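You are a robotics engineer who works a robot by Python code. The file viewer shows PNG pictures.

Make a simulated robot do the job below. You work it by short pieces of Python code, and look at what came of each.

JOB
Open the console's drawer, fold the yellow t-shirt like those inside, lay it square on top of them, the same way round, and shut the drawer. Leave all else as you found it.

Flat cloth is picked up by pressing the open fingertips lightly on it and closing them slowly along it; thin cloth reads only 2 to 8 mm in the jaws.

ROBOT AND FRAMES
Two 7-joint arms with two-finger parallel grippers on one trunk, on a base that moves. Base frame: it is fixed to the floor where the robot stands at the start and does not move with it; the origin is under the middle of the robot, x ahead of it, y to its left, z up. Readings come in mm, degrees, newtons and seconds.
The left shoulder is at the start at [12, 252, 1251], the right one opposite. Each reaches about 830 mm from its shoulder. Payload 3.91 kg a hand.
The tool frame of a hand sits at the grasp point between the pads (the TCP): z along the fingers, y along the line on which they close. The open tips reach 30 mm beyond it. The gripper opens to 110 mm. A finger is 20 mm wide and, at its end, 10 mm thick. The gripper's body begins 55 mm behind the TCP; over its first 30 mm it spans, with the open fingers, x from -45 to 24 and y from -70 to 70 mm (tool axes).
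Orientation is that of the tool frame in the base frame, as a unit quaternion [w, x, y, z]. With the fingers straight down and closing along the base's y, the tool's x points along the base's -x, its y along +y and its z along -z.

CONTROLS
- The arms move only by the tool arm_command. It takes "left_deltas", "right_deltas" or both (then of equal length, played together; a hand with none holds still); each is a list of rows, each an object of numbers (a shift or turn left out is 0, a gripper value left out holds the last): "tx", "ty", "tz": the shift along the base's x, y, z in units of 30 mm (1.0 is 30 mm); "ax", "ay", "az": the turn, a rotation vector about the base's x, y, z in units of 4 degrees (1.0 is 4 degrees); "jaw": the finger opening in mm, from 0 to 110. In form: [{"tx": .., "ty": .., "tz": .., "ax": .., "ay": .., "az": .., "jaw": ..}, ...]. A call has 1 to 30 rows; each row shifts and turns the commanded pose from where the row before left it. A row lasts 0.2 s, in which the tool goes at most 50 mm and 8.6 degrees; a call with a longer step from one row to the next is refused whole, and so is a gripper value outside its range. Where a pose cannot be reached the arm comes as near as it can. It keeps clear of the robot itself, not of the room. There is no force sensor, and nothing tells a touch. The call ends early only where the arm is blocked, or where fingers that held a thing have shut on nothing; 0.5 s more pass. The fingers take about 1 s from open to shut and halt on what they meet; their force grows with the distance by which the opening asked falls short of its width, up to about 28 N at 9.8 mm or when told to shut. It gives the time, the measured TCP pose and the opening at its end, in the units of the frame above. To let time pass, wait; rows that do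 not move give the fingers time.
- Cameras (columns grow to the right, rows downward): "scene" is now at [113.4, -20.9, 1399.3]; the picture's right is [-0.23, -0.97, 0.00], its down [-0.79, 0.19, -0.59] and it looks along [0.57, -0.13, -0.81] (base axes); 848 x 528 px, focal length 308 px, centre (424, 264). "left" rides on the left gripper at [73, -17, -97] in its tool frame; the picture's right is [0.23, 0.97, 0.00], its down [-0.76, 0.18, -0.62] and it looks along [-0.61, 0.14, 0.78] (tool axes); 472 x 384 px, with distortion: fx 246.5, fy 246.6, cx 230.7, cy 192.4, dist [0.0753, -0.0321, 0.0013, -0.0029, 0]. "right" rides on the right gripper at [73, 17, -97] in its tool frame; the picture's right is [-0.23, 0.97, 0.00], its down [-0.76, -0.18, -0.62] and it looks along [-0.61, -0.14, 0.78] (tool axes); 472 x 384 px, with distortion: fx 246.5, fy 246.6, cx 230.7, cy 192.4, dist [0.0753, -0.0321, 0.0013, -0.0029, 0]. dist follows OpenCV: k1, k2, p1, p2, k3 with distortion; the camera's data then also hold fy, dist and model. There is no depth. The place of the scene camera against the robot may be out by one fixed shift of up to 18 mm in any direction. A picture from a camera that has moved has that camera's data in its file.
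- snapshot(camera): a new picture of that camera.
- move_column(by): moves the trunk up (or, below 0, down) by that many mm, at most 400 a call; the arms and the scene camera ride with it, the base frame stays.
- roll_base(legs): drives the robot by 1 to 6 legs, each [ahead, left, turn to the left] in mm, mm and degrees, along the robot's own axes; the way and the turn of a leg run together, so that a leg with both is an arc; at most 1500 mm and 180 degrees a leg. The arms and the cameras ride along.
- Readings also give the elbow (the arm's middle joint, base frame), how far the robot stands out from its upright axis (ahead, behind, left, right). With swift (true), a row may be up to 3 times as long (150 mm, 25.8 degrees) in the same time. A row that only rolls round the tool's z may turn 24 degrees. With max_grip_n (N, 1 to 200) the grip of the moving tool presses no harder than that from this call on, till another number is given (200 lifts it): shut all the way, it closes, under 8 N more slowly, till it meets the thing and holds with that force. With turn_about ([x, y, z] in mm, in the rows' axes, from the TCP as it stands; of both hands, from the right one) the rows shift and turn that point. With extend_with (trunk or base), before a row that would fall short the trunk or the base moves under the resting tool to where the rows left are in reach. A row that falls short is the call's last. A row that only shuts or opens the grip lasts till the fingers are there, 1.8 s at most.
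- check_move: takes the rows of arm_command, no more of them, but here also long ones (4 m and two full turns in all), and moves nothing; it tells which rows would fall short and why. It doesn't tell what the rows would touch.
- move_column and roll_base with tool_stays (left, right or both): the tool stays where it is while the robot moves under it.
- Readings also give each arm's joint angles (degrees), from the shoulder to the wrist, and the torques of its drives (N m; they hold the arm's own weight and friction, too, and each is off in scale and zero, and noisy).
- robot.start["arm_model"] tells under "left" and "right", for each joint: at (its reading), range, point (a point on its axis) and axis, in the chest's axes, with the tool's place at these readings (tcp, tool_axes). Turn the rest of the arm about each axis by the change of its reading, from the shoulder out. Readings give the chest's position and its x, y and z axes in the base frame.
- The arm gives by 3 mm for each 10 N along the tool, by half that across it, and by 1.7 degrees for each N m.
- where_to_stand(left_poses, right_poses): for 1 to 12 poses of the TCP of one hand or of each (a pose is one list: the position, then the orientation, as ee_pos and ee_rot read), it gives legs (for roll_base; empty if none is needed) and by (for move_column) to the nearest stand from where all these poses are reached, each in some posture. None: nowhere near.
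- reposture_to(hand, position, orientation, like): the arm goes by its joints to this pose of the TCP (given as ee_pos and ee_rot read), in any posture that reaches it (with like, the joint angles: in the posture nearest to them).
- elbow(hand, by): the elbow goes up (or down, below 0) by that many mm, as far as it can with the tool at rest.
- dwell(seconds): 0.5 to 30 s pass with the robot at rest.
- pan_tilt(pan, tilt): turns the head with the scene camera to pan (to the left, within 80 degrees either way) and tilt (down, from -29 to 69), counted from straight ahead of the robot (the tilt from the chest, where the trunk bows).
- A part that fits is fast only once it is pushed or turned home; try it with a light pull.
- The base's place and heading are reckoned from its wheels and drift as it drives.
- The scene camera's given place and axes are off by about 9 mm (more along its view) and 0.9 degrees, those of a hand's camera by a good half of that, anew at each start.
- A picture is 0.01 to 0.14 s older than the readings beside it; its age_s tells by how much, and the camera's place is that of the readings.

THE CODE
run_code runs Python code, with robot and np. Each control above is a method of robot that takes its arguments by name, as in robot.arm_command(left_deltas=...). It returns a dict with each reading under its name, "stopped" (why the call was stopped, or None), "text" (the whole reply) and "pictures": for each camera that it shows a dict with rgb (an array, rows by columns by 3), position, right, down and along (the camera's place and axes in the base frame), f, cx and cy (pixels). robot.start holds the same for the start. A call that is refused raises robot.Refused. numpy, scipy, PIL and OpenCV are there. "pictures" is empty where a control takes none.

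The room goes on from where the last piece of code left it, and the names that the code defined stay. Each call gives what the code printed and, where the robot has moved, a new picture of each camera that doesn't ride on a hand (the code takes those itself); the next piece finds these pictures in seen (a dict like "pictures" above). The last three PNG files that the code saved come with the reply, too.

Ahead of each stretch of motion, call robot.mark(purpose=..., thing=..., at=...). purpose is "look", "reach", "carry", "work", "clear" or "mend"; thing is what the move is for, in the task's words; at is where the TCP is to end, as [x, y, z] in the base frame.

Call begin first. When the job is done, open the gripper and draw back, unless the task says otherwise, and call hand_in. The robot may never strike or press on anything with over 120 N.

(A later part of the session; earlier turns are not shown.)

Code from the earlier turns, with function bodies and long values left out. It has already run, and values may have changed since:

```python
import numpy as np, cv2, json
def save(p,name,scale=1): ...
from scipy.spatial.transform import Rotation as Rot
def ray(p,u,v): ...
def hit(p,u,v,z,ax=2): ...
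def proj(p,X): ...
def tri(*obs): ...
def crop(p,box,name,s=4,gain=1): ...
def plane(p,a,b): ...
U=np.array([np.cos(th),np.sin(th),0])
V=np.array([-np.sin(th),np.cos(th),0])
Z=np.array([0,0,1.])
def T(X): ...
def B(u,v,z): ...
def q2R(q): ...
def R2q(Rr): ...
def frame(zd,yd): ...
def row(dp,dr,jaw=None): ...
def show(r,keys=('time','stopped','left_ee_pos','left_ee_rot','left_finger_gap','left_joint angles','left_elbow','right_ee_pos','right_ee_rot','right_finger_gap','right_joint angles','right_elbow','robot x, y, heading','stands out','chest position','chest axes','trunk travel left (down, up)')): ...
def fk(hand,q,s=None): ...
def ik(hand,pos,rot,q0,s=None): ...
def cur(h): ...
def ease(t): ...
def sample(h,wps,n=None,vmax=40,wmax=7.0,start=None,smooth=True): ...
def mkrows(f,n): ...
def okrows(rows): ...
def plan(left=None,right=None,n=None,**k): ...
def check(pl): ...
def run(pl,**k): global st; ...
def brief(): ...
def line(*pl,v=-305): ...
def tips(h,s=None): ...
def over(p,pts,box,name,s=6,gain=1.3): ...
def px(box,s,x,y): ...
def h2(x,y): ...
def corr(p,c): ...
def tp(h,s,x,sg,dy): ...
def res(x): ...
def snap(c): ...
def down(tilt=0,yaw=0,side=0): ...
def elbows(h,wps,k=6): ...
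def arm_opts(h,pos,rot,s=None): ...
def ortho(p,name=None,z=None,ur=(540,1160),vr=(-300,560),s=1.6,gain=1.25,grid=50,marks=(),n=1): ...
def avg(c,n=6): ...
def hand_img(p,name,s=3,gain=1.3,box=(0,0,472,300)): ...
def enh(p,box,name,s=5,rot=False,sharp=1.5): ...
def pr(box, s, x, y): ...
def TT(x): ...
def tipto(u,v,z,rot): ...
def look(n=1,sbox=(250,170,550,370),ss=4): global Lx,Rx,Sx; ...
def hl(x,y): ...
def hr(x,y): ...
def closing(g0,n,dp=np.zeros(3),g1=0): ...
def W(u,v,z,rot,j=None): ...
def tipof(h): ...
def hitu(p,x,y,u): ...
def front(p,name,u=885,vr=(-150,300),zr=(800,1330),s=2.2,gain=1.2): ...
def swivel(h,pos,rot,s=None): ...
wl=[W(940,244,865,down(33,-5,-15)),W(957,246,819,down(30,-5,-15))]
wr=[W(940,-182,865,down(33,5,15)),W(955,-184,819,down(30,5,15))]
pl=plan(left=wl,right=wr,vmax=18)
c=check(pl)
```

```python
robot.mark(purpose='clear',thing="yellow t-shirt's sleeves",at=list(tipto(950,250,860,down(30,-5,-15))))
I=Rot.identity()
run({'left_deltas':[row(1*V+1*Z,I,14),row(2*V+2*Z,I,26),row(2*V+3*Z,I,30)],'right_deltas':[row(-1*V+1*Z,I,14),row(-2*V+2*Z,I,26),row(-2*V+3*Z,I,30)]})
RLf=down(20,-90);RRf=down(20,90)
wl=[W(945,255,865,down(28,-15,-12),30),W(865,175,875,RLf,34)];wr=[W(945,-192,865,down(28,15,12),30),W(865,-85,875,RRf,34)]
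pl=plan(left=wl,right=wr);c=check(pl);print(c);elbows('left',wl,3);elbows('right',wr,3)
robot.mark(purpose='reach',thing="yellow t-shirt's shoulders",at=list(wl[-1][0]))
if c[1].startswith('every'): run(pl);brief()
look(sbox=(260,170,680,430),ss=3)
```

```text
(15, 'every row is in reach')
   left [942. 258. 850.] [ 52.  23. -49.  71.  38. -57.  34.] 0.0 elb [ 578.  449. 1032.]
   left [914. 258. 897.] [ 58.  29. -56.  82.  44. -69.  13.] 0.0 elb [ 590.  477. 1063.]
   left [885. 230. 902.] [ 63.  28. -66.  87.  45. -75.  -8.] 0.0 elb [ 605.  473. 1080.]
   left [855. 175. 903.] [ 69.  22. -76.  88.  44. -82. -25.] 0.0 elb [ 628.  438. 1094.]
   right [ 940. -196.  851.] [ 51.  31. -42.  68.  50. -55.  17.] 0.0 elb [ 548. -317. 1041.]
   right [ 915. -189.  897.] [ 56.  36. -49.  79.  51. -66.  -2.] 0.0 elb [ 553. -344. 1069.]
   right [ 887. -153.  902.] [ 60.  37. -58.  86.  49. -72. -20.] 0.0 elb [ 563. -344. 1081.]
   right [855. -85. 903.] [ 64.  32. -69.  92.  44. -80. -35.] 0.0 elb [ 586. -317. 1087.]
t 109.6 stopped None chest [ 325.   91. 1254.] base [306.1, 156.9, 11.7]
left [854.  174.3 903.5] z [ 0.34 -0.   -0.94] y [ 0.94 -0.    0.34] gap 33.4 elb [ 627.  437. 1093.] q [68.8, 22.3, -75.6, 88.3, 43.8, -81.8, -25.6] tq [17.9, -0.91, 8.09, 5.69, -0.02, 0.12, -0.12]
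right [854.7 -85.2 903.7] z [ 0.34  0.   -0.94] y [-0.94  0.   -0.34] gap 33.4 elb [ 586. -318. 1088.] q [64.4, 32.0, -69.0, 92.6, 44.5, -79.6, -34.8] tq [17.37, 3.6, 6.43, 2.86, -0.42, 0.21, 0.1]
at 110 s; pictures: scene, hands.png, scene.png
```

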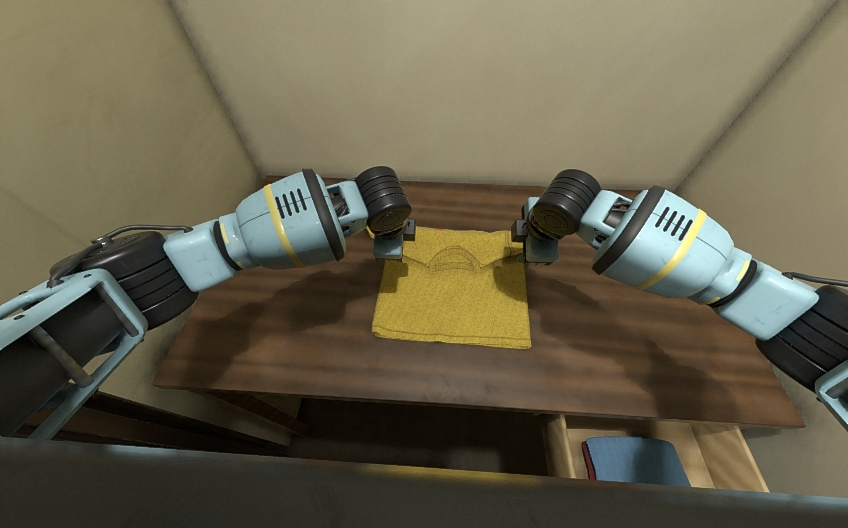

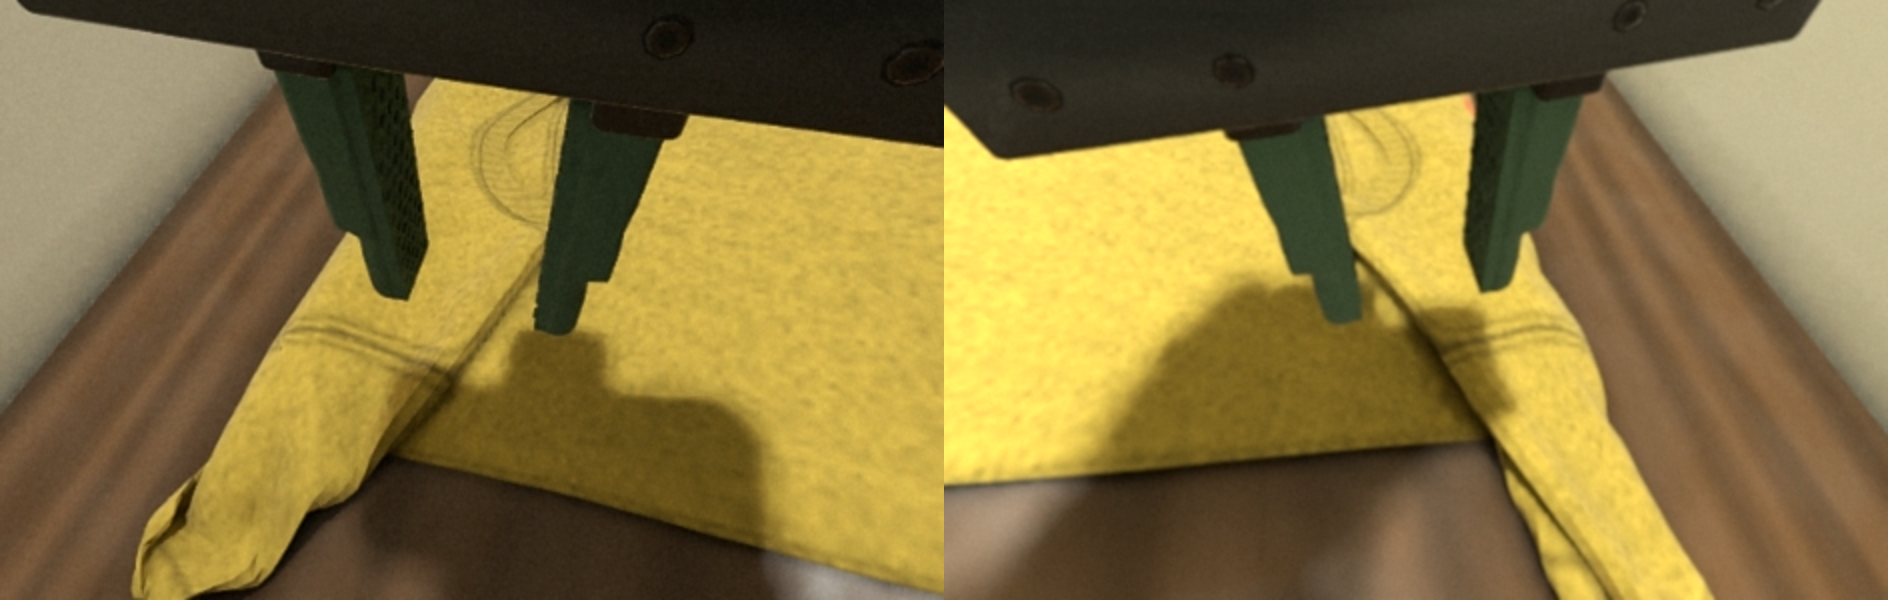

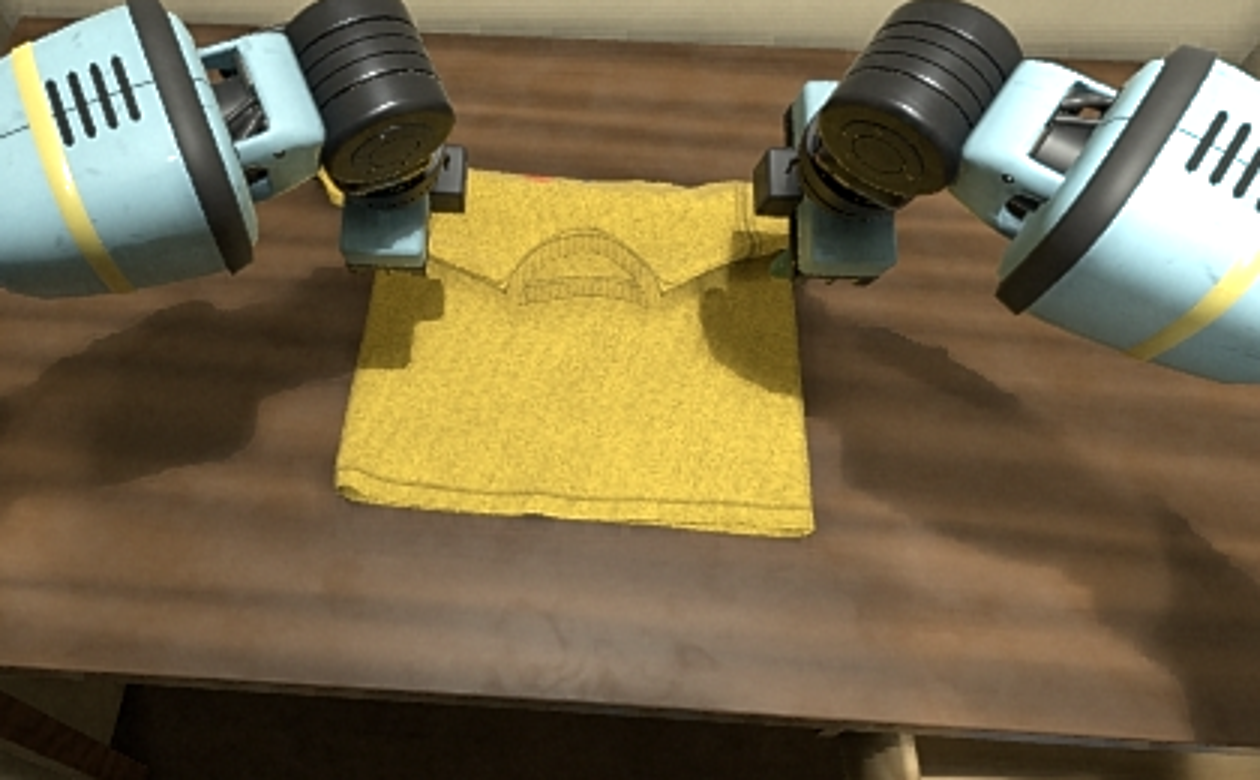

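```python
La,Ra,Sa=avg('left',3),avg('right',3),avg('scene',3)
st=robot.move_column(by=-130,tool_stays='both');brief();print(st['chest axes'],st['stands out'],st['trunk travel left (down, up)'])
look(sbox=(260,170,680,430),ss=3)
enh(La,(120,30,400,260),'a.png',5,True,.8);enh(Ra,(80,30,360,260),'b.png',5,True,.8)
```

```text
t 112.1 stopped None chest [ 384.   90. 1120.] base [306.1, 156.9, 11.7]
left [854.1 174.8 905. ] z [ 0.34 -0.   -0.94] y [ 0.94 -0.    0.34] gap 33.4 elb [694. 452. 985.] q [93.0, 24.8, -64.0, 109.5, 51.2, -104.7, -19.5] tq [16.56, -1.46, 7.81, 4.38, -0.16, 0.13, -0.19]
right [854.7 -84.7 904.7] z [ 0.35  0.   -0.94] y [-0.94  0.   -0.35] gap 33.4 elb [ 648. -338.  977.] q [87.9, 35.3, -56.7, 113.6, 52.6, -102.6, -29.1] tq [15.57, 3.27, 6.17, 2.12, -0.5, 0.17, 0.21]
[[0.857, 0.1762, -0.4842], [-0.2014, 0.9795, 0.0], [0.4743, 0.0975, 0.8749]] [560.0, 300.0, 440.0, 500.0] [-374.0, 141.0]
at 112 s; pictures: scene, scene.png, a.png, b.png
```

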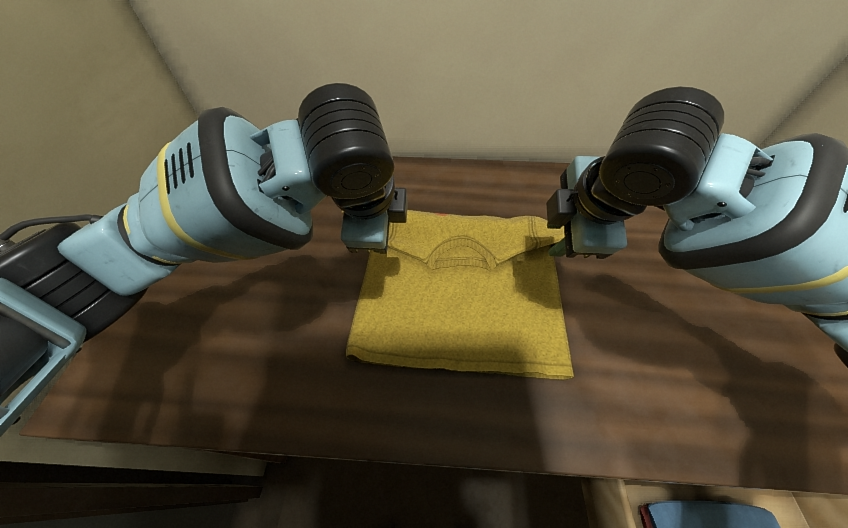

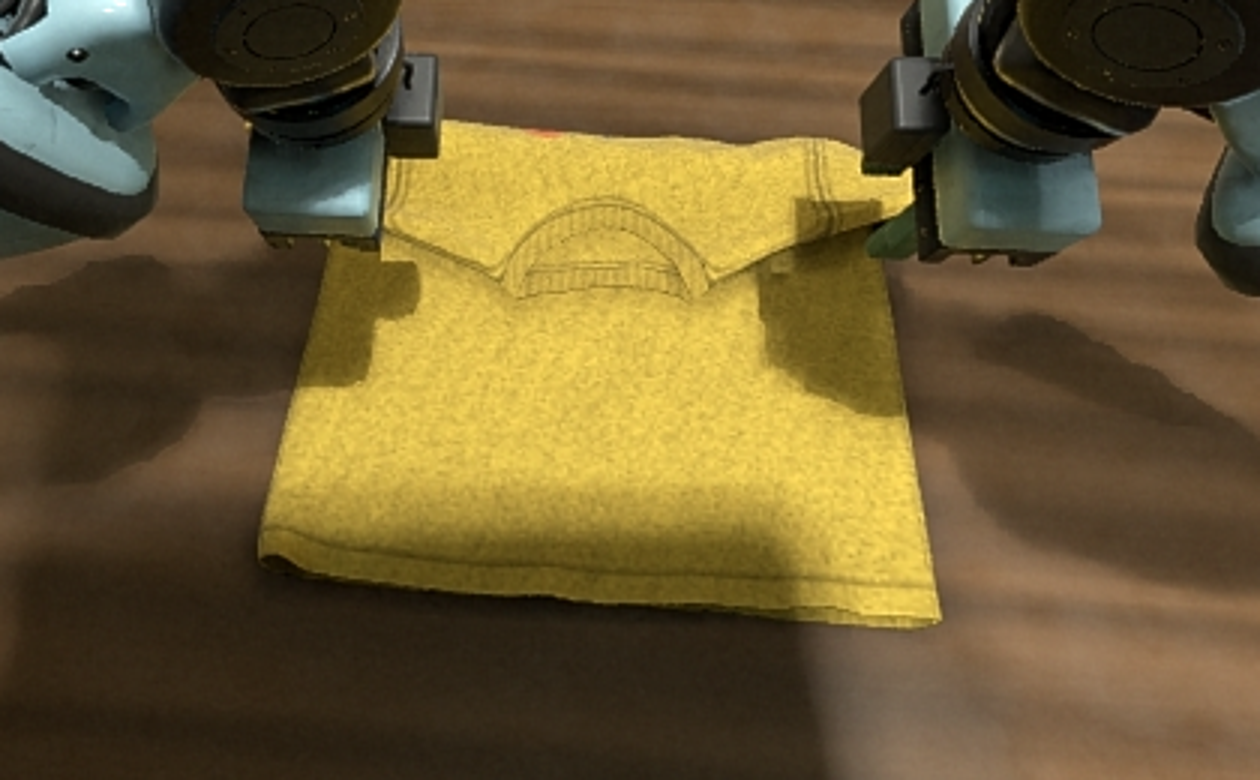

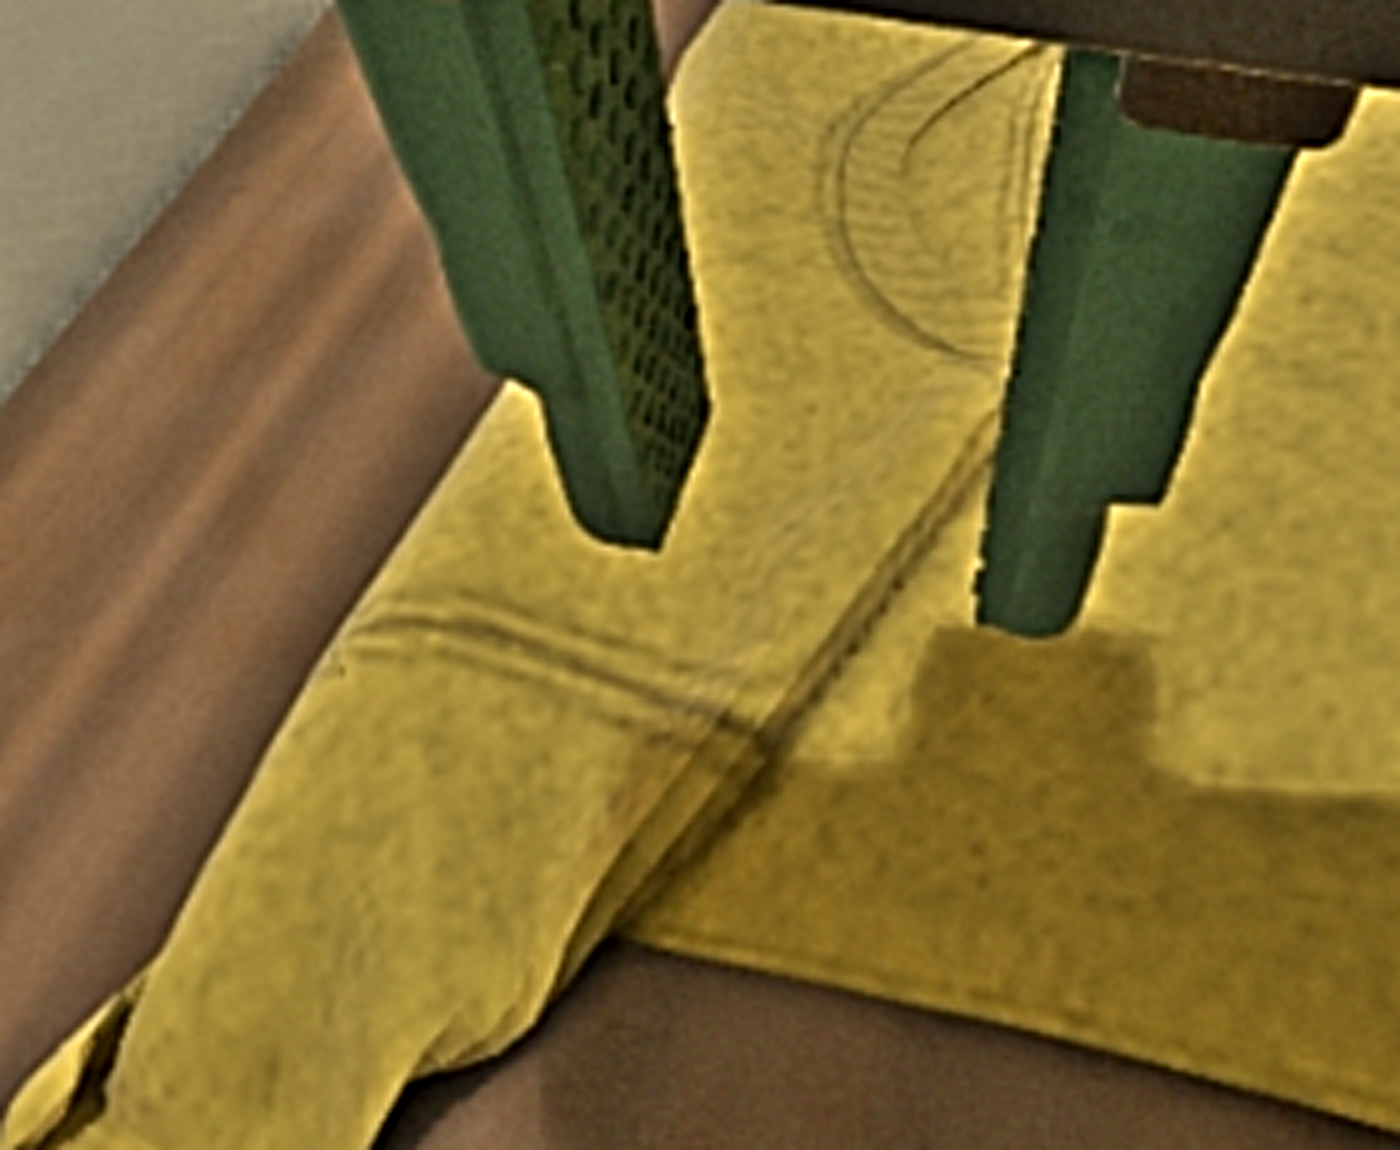

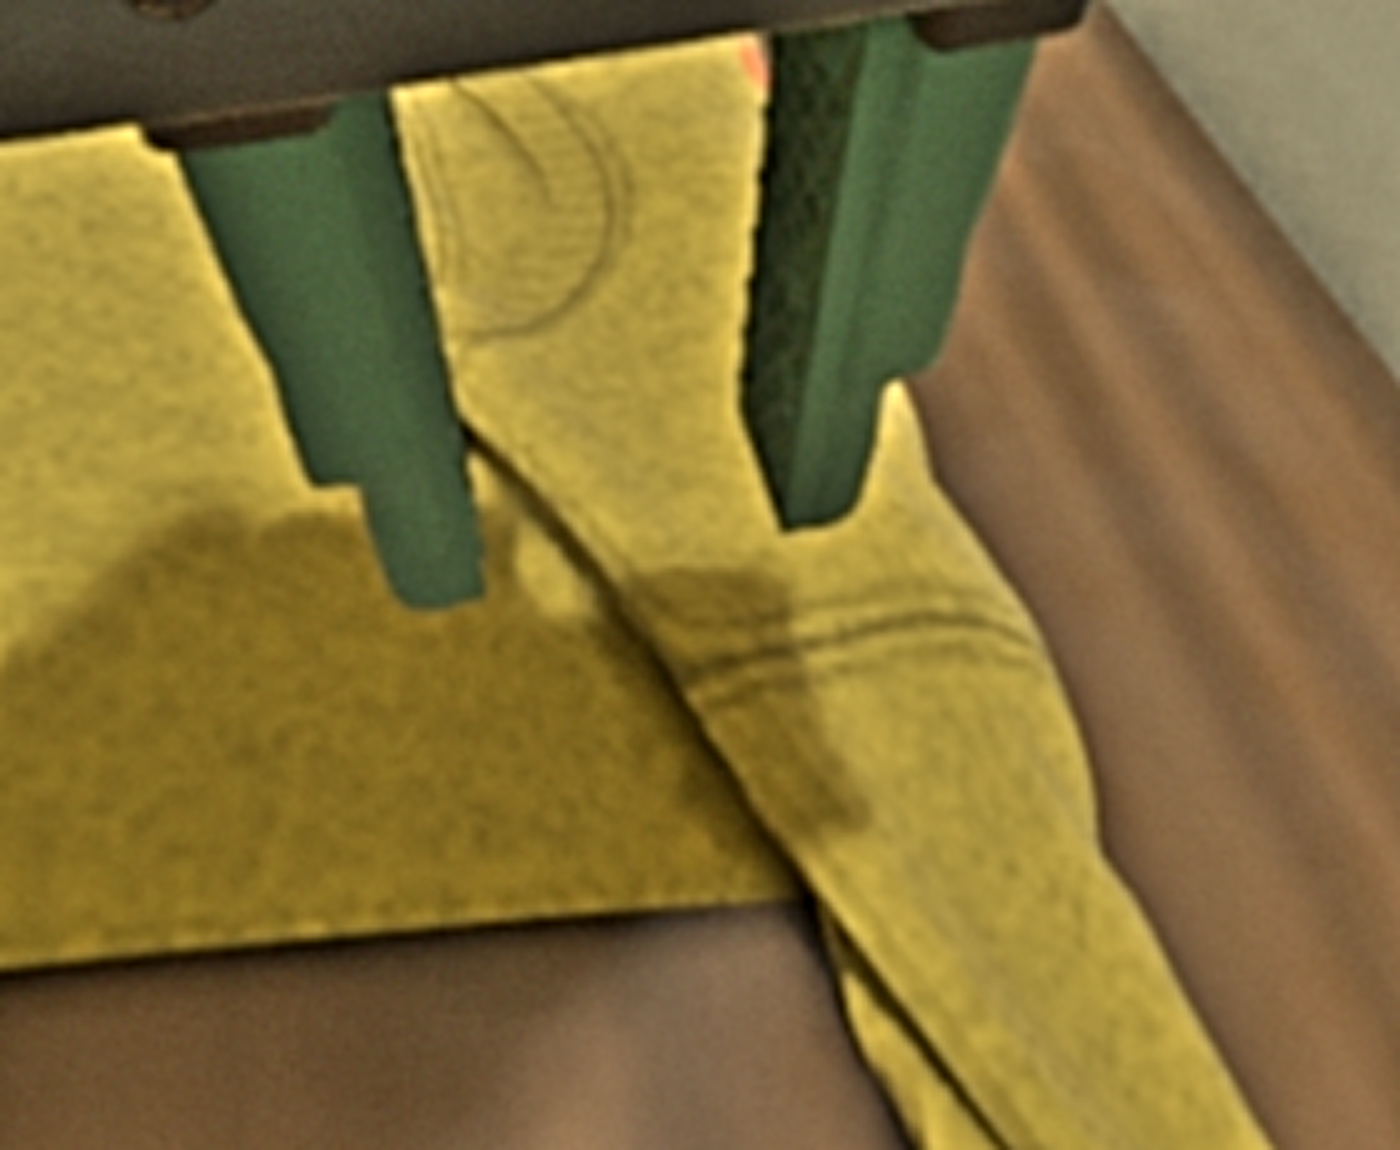

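```python
bA=(120,30,400,260);bB=(80,30,360,260);bs=(260,170)
Sb=avg('scene',3)
print('L seam end',TT(tri((La,*pr(bA,5,768,745)),(Sb,*px(bs,3,386,229)))))
print('R seam end',TT(tri((Ra,*pr(bB,5,690,683)),(Sb,*px(bs,3,828,233)))))
print('neck low',TT(tri((La,*pr(bA,5,838,185)),(Ra,*pr(bB,5,613,195)),(Sb,*px(bs,3,607,204)),(Sa,*px(bs,3,587,235)))))
print('L side',line(plane(La,pr(bA,5,640,946),pr(bA,5,1380,1128)),plane(Sb,px(bs,3,330,252),px(bs,3,262,535)),v=0) if 0 else '')
def lineu(*pl,u=850):
    A=[p[0] for p in pl]+[U*1e3];b=[p[1] for p in pl]+[u*1e3]
    X=np.linalg.lstsq(np.array(A),np.array(b),rcond=None)[0];return np.array([X@U,X@V,X[2]]).round(1)
print('L side',lineu(plane(La,pr(bA,5,640,946),pr(bA,5,1380,1128)),plane(Sb,px(bs,3,330,252),px(bs,3,262,535))))
print('R side',lineu(plane(Ra,pr(bB,5,10,968),pr(bB,5,790,900)),plane(Sb,px(bs,3,884,255),px(bs,3,937,590))))
for z in (808,814,820): print(z,'L',[T(hit(La,*pr(bA,5,*a),z)) for a in((768,745),(890,590),(995,425))],'R',[T(hit(Ra,*pr(bB,5,*a),z)) for a in((690,683),(590,545),(465,420))])
ortho(Sb,'a.png',z=812,ur=(640,1100),vr=(-250,320),s=2.2)
```

```text
L seam end (array([900. , 175.2, 806.1]), [0.9, 0.9])
R seam end (array([898.2, -83.9, 817.7]), [0.6, 0.6])
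neck low (array([919.3,  43.9, 809.8]), [1.3, 1.2, 1.7, 1.6])
L side 
L side [850.  208.5 803.6]
R side [ 850.  -113.   812.9]
808 L [array([900., 175., 808.]), array([885., 147., 808.]), array([872., 112., 808.])] R [array([904., -79., 808.]), array([892., -51., 808.]), array([872., -23., 808.])]
814 L [array([897., 178., 814.]), array([882., 150., 814.]), array([870., 117., 814.])] R [array([901., -82., 814.]), array([889., -55., 814.]), array([870., -28., 814.])]
820 L [array([893., 180., 820.]), array([880., 154., 820.]), array([868., 121., 820.])] R [array([898., -85., 820.]), array([886., -59., 820.]), array([868., -32., 820.])]
at 112 s; pictures: a.png
```

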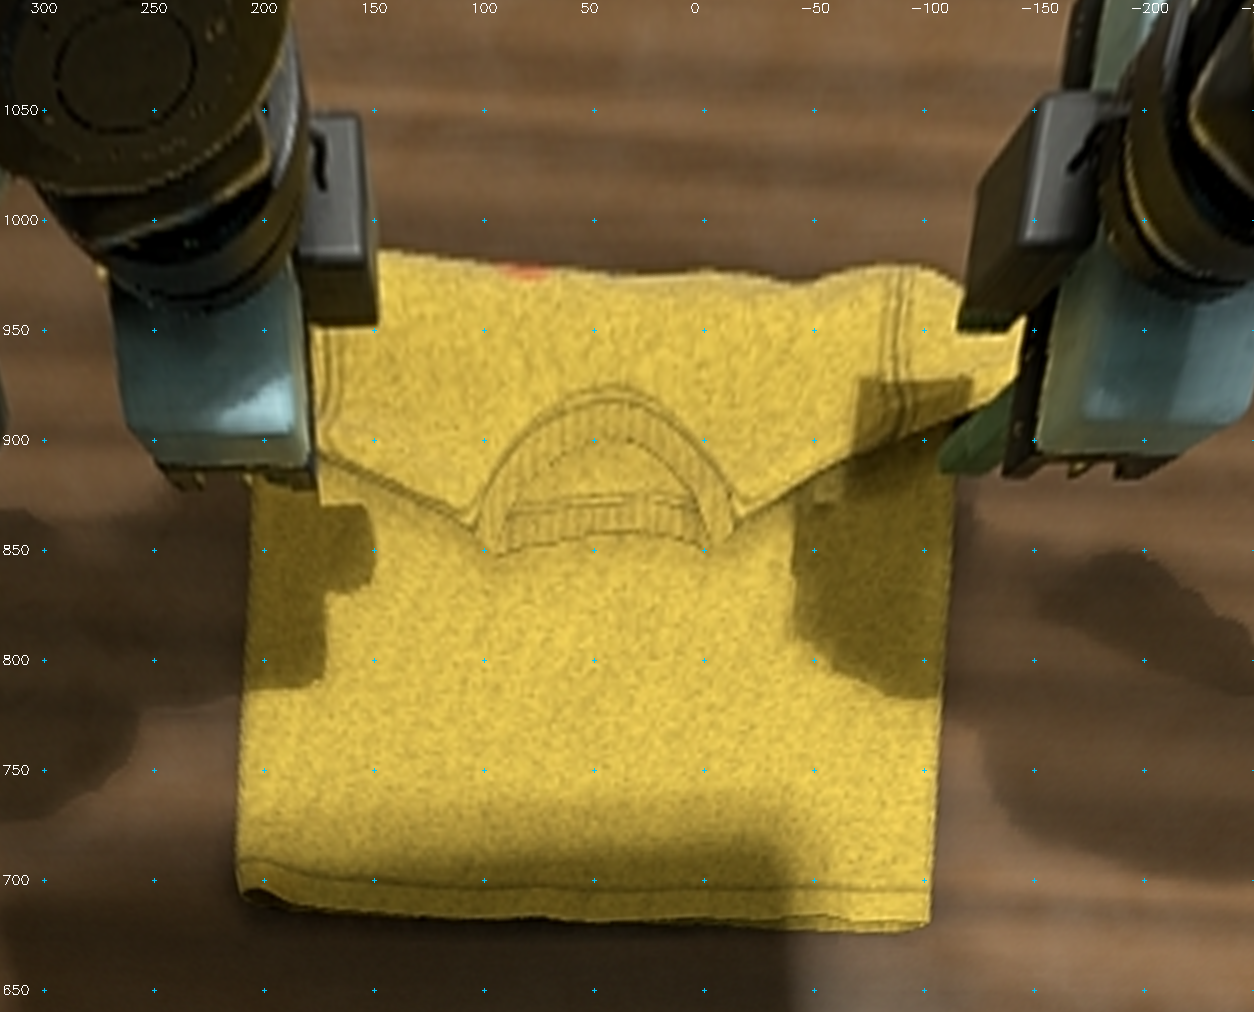

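```python
def rz(a): return Rot.from_rotvec(Z*np.radians(a))
RLf=rz(-24)*down(20,-90);RRf=rz(24)*down(20,90)
dl=rz(-24).apply(U);dr=rz(24).apply(U)
def off(u,v,d,k): return u+k*(d@U),v+k*(d@V)
ul,vl=off(884,150,dl,10);ur,vr=off(889,-57,dr,10)
wl=[W(ul-3,vl+1,835,RLf,34),W(ul,vl,815,RLf,34)];wr=[W(ur-3,vr-1,835,RRf,34),W(ur,vr,815,RRf,34)]
pl=plan(left=wl,right=wr,vmax=12,wmax=5);c=check(pl);print(c)
robot.mark(purpose='reach',thing="yellow t-shirt's shoulders",at=list(wl[-1][0]))
if c[1].startswith('every'): run(pl);brief()
print(tipof('left'),tipof('right'),ul,vl,ur,vr)
look(sbox=(260,150,680,410),ss=3)
```

```text
(8, 'every row is in reach')
t 114.1 stopped None chest [ 383.   90. 1120.] base [306.1, 156.9, 11.7]
left [883.7 150.1 842.5] z [ 0.31 -0.14 -0.94] y [ 0.86 -0.38  0.34] gap 33.4 elb [688. 448. 969.] q [90.3, 24.2, -68.4, 99.4, 51.6, -87.9, -46.6] tq [16.74, -1.31, 7.63, 4.6, -0.07, 0.26, -0.14]
right [888.8 -57.6 841.7] z [ 0.31  0.14 -0.94] y [-0.86 -0.39 -0.34] gap 33.4 elb [ 648. -325.  962.] q [85.7, 32.9, -61.2, 101.9, 53.7, -86.9, -57.3] tq [16.57, 2.98, 6.73, 3.49, -0.39, 0.21, 0.18]
[893.00769193 146.07285232 814.25997021] [898.03383442 -53.32828465 813.46048993] 893.135454576426 145.932633569242 898.135454576426 -52.932633569242
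at 116 s; pictures: scene, hands.png, scene.png
```

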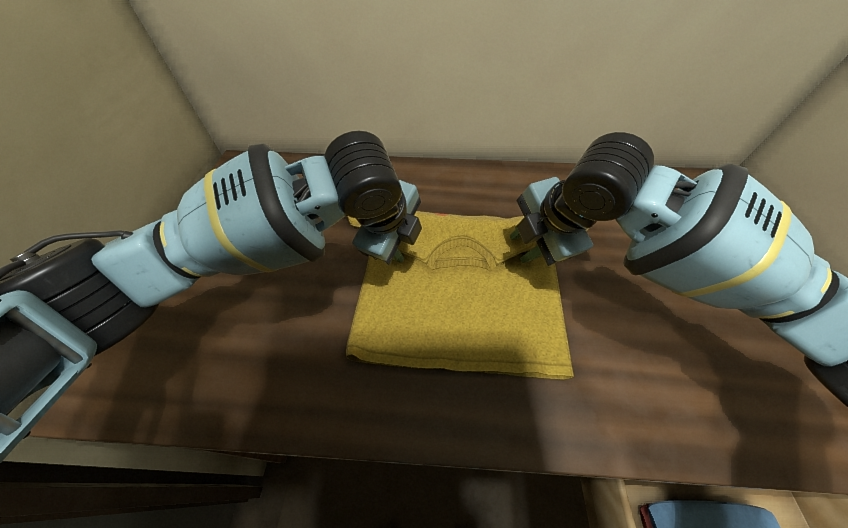

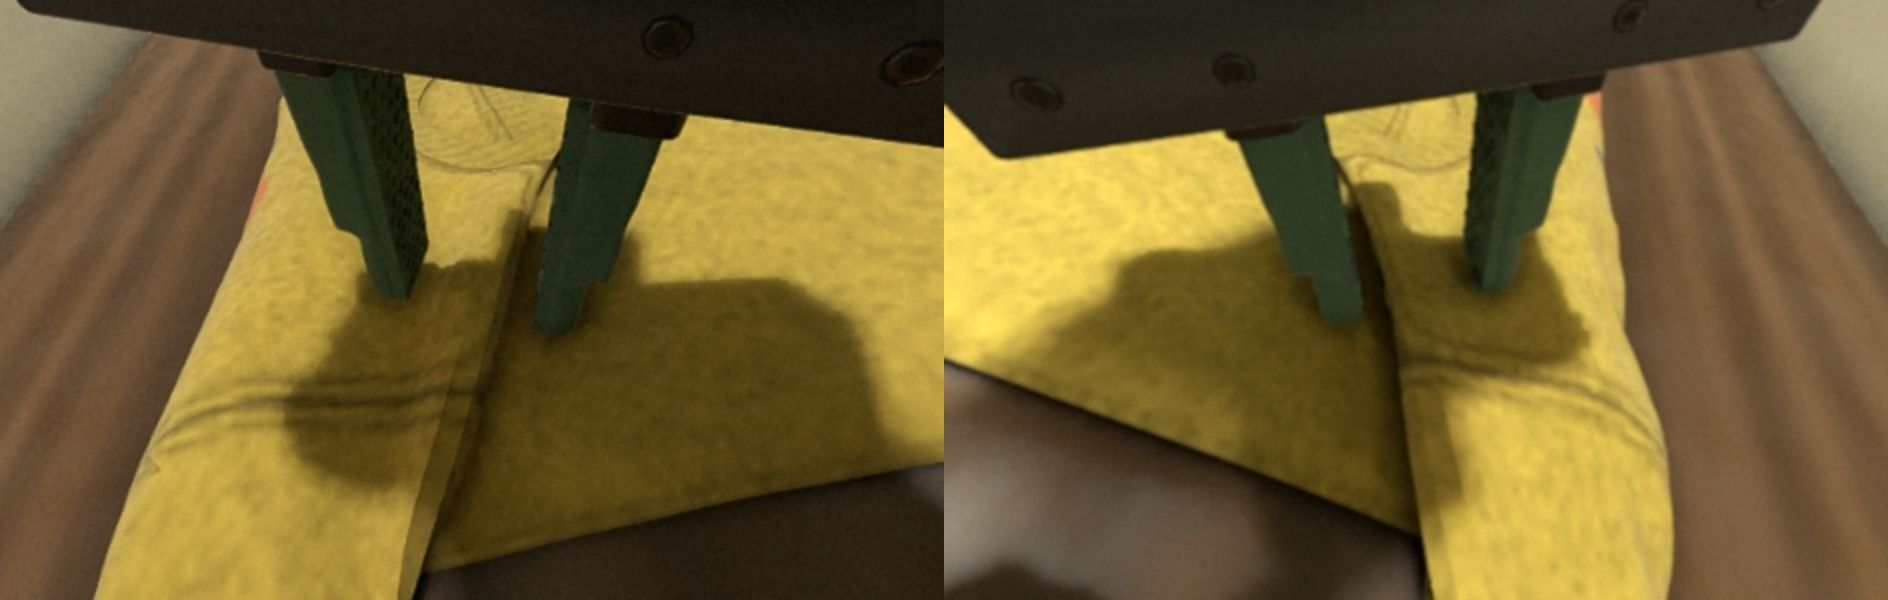

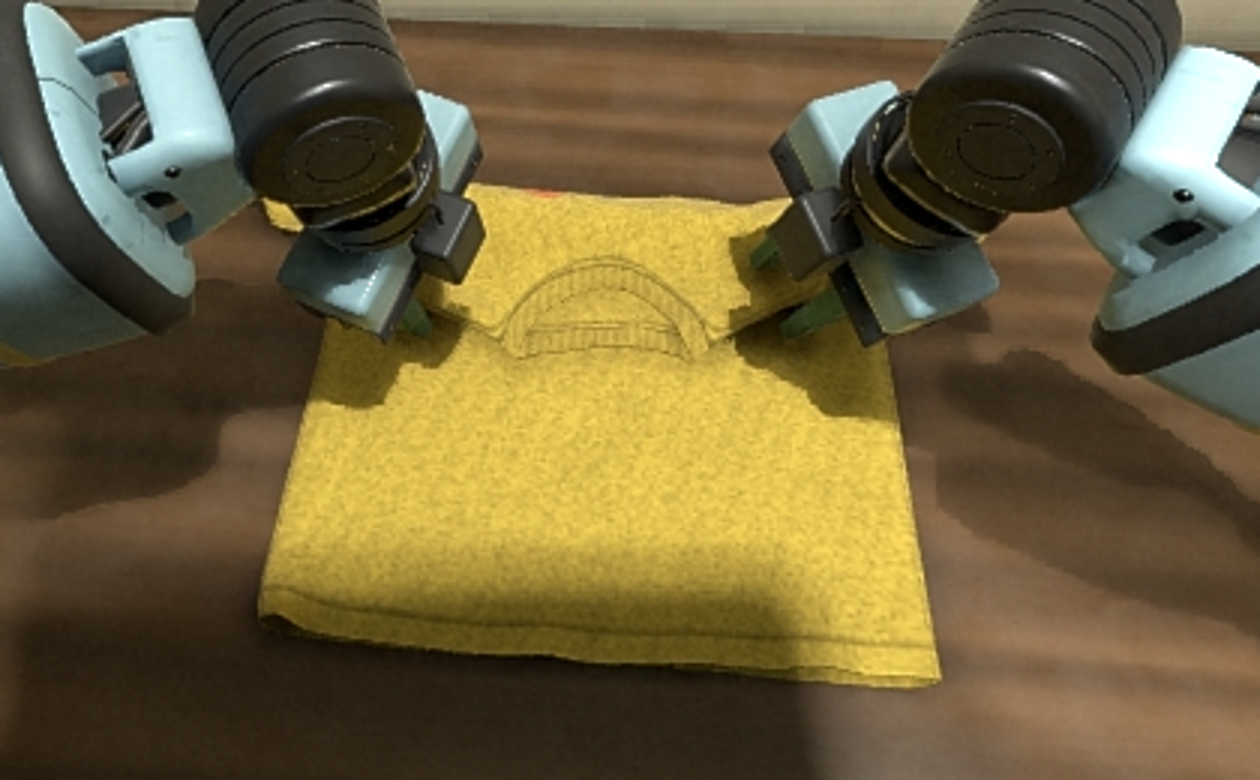

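```python
robot.mark(purpose='work',thing="yellow t-shirt (turn the collar flap out flat)",at=list(B(1075,140,850)))
run({'left_deltas':closing(33,7,-2*dl-5*Z)+[dict(jaw=0)],'right_deltas':closing(33,7,-3*dr-4*Z)+[dict(jaw=0)]});brief()
print(tipof('left'),tipof('right'))
if st['left_finger_gap']>1 and st['right_finger_gap']>1:
    wl=[W(900,146,850,rz(-18)*down(22,-90))];wr=[W(904,-54,850,rz(18)*down(22,90))]
    run(plan(left=wl,right=wr,vmax=14));brief()
look(sbox=(260,150,680,410),ss=3)
```

```text
t 129.5 stopped None chest [ 383.   90. 1120.] base [306.1, 156.9, 11.7]
left [882.4 150.7 837.4] z [ 0.31 -0.14 -0.94] y [ 0.86 -0.38  0.34] gap 2.4 elb [687. 449. 967.] q [89.8, 24.4, -68.6, 99.4, 51.2, -87.5, -46.5] tq [16.93, -1.01, 7.63, 4.61, 0.08, 0.09, -0.17]
right [886.9 -59.  838.3] z [ 0.31  0.14 -0.94] y [-0.86 -0.39 -0.34] gap 2.4 elb [ 645. -327.  960.] q [85.1, 33.3, -61.3, 102.3, 53.3, -86.4, -57.2] tq [16.37, 3.82, 7.26, 3.2, -0.42, 0.23, 0.18]
[891.65606385 146.64347779 809.14731737] [896.11421418 -54.69141823 810.07848068]
t 130.9 stopped None chest [ 384.   90. 1120.] base [306.1, 156.9, 11.7]
left [889.3 150.7 877. ] z [ 0.35 -0.12 -0.93] y [ 0.88 -0.29  0.37] gap 2.4 elb [695. 445. 980.] q [92.4, 23.6, -66.2, 101.2, 50.7, -91.8, -40.3] tq [17.91, -1.92, 8.48, 4.47, -0.09, 0.27, -0.2]
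right [892.8 -57.1 877. ] z [ 0.36  0.11 -0.93] y [-0.88 -0.29 -0.37] gap 2.4 elb [ 655. -323.  972.] q [88.1, 32.2, -59.5, 104.3, 52.1, -91.3, -49.9] tq [17.17, 3.91, 7.0, 2.53, -0.35, 0.19, 0.13]
at 131 s; pictures: scene, hands.png, scene.png
```

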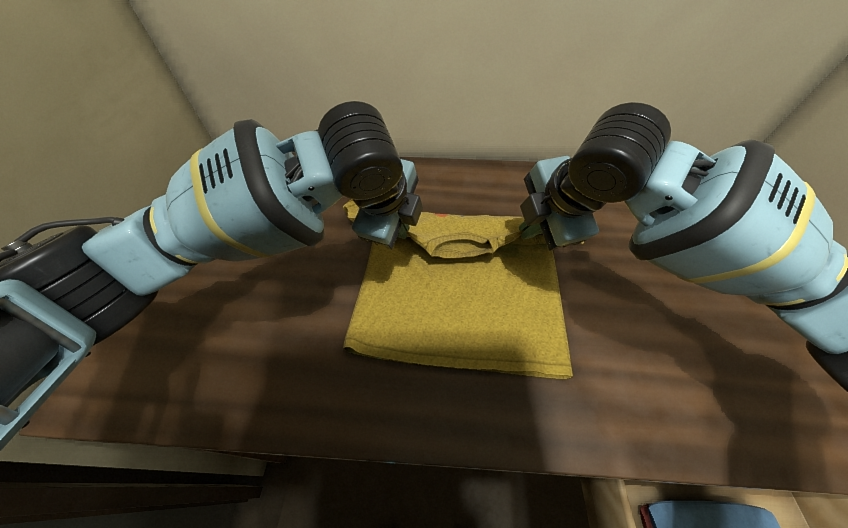

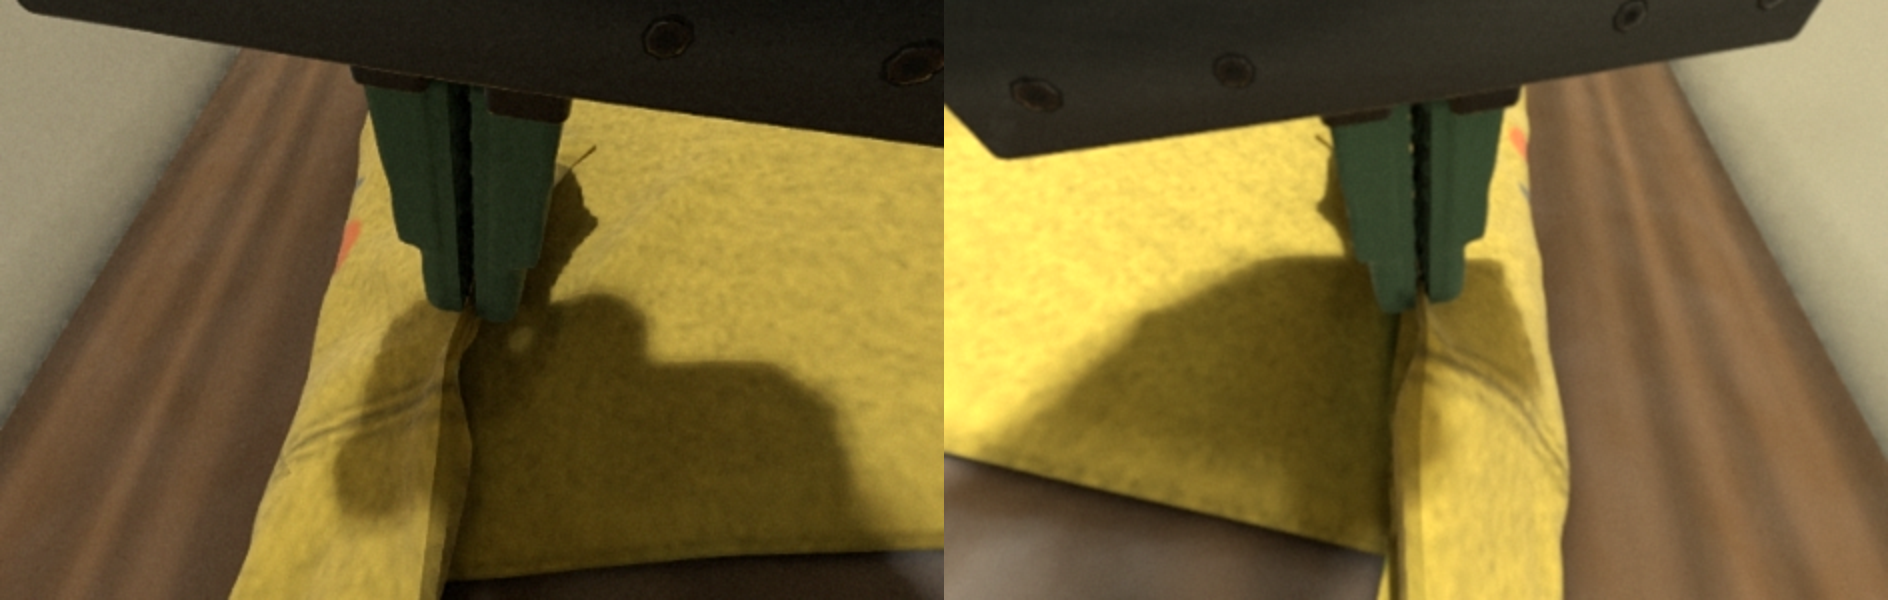

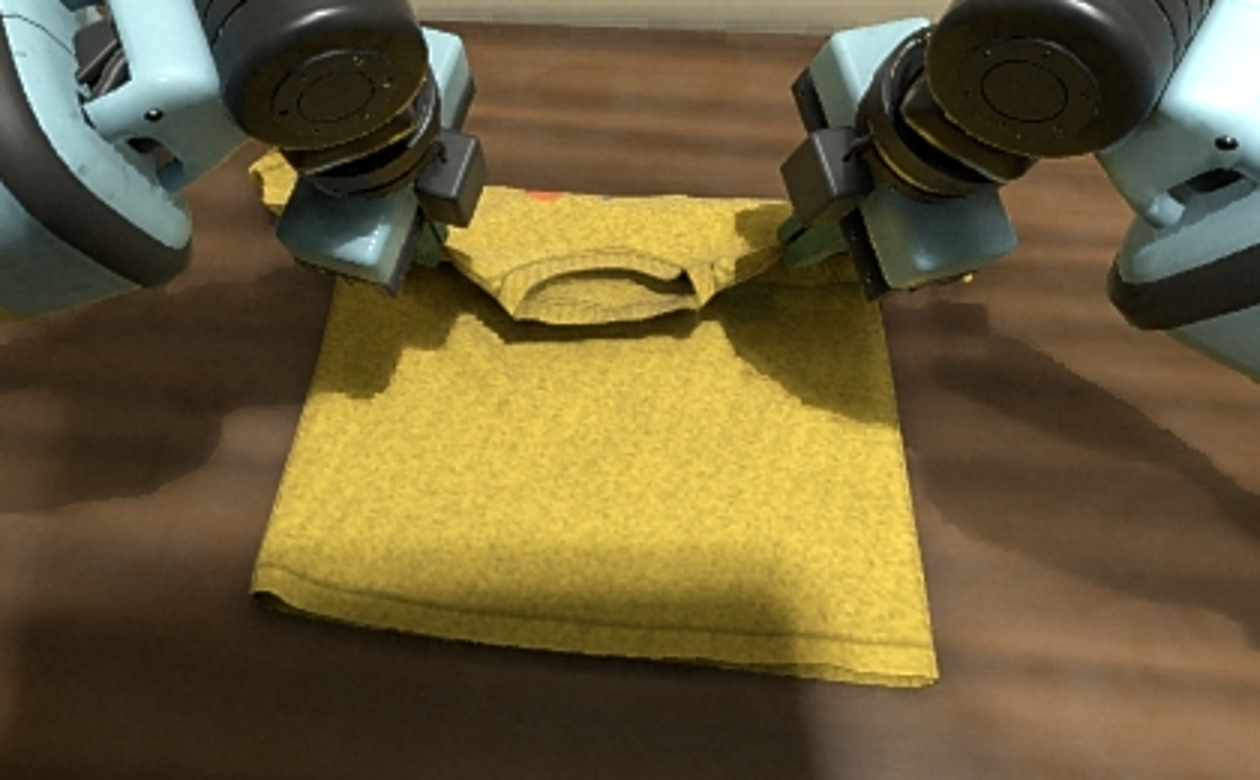

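```python
def LR(u,z,a,t,vl=146,vr=-55): return W(u,vl,z,rz(-a)*down(t,-90)),W(u+2,vr,z,rz(a)*down(t,90))
pts=[LR(945,880,10,28),LR(1000,878,3,36),LR(1045,845,-5,44,147,-57),LR(1064,817,-8,48,147,-57)]
wl=[p[0] for p in pts];wr=[p[1] for p in pts]
pl=plan(left=wl,right=wr,vmax=18);c=check(pl);print(c)
if c[1].startswith('every'): run(pl);brief()
look(sbox=(260,130,680,410),ss=3)
ortho(Sx,'a.png',z=810,ur=(640,1160),vr=(-250,320),s=2.0)
```

```text
(12, 'every row is in reach')
t 134.1 stopped None chest [ 383.   90. 1119.] base [306.1, 156.9, 11.7]
left [1041.1  143.   837.1] z [ 0.74  0.1  -0.66] y [0.66 0.09 0.75] gap 2.2 elb [708. 365. 969.] q [92.5, 9.7, -72.6, 69.4, 16.1, -72.2, -19.0] tq [20.25, -2.35, 7.61, 6.01, -0.38, 0.14, -0.17]
right [1043.9  -54.8  837.3] z [ 0.74 -0.09 -0.67] y [-0.66  0.09 -0.74] gap 2.4 elb [ 678. -246.  948.] q [86.8, 18.2, -62.9, 75.8, 16.0, -69.2, -29.2] tq [19.72, 2.26, 6.31, 3.96, -0.76, 0.26, 0.12]
at 134 s; pictures: scene, hands.png, scene.png, a.png
```

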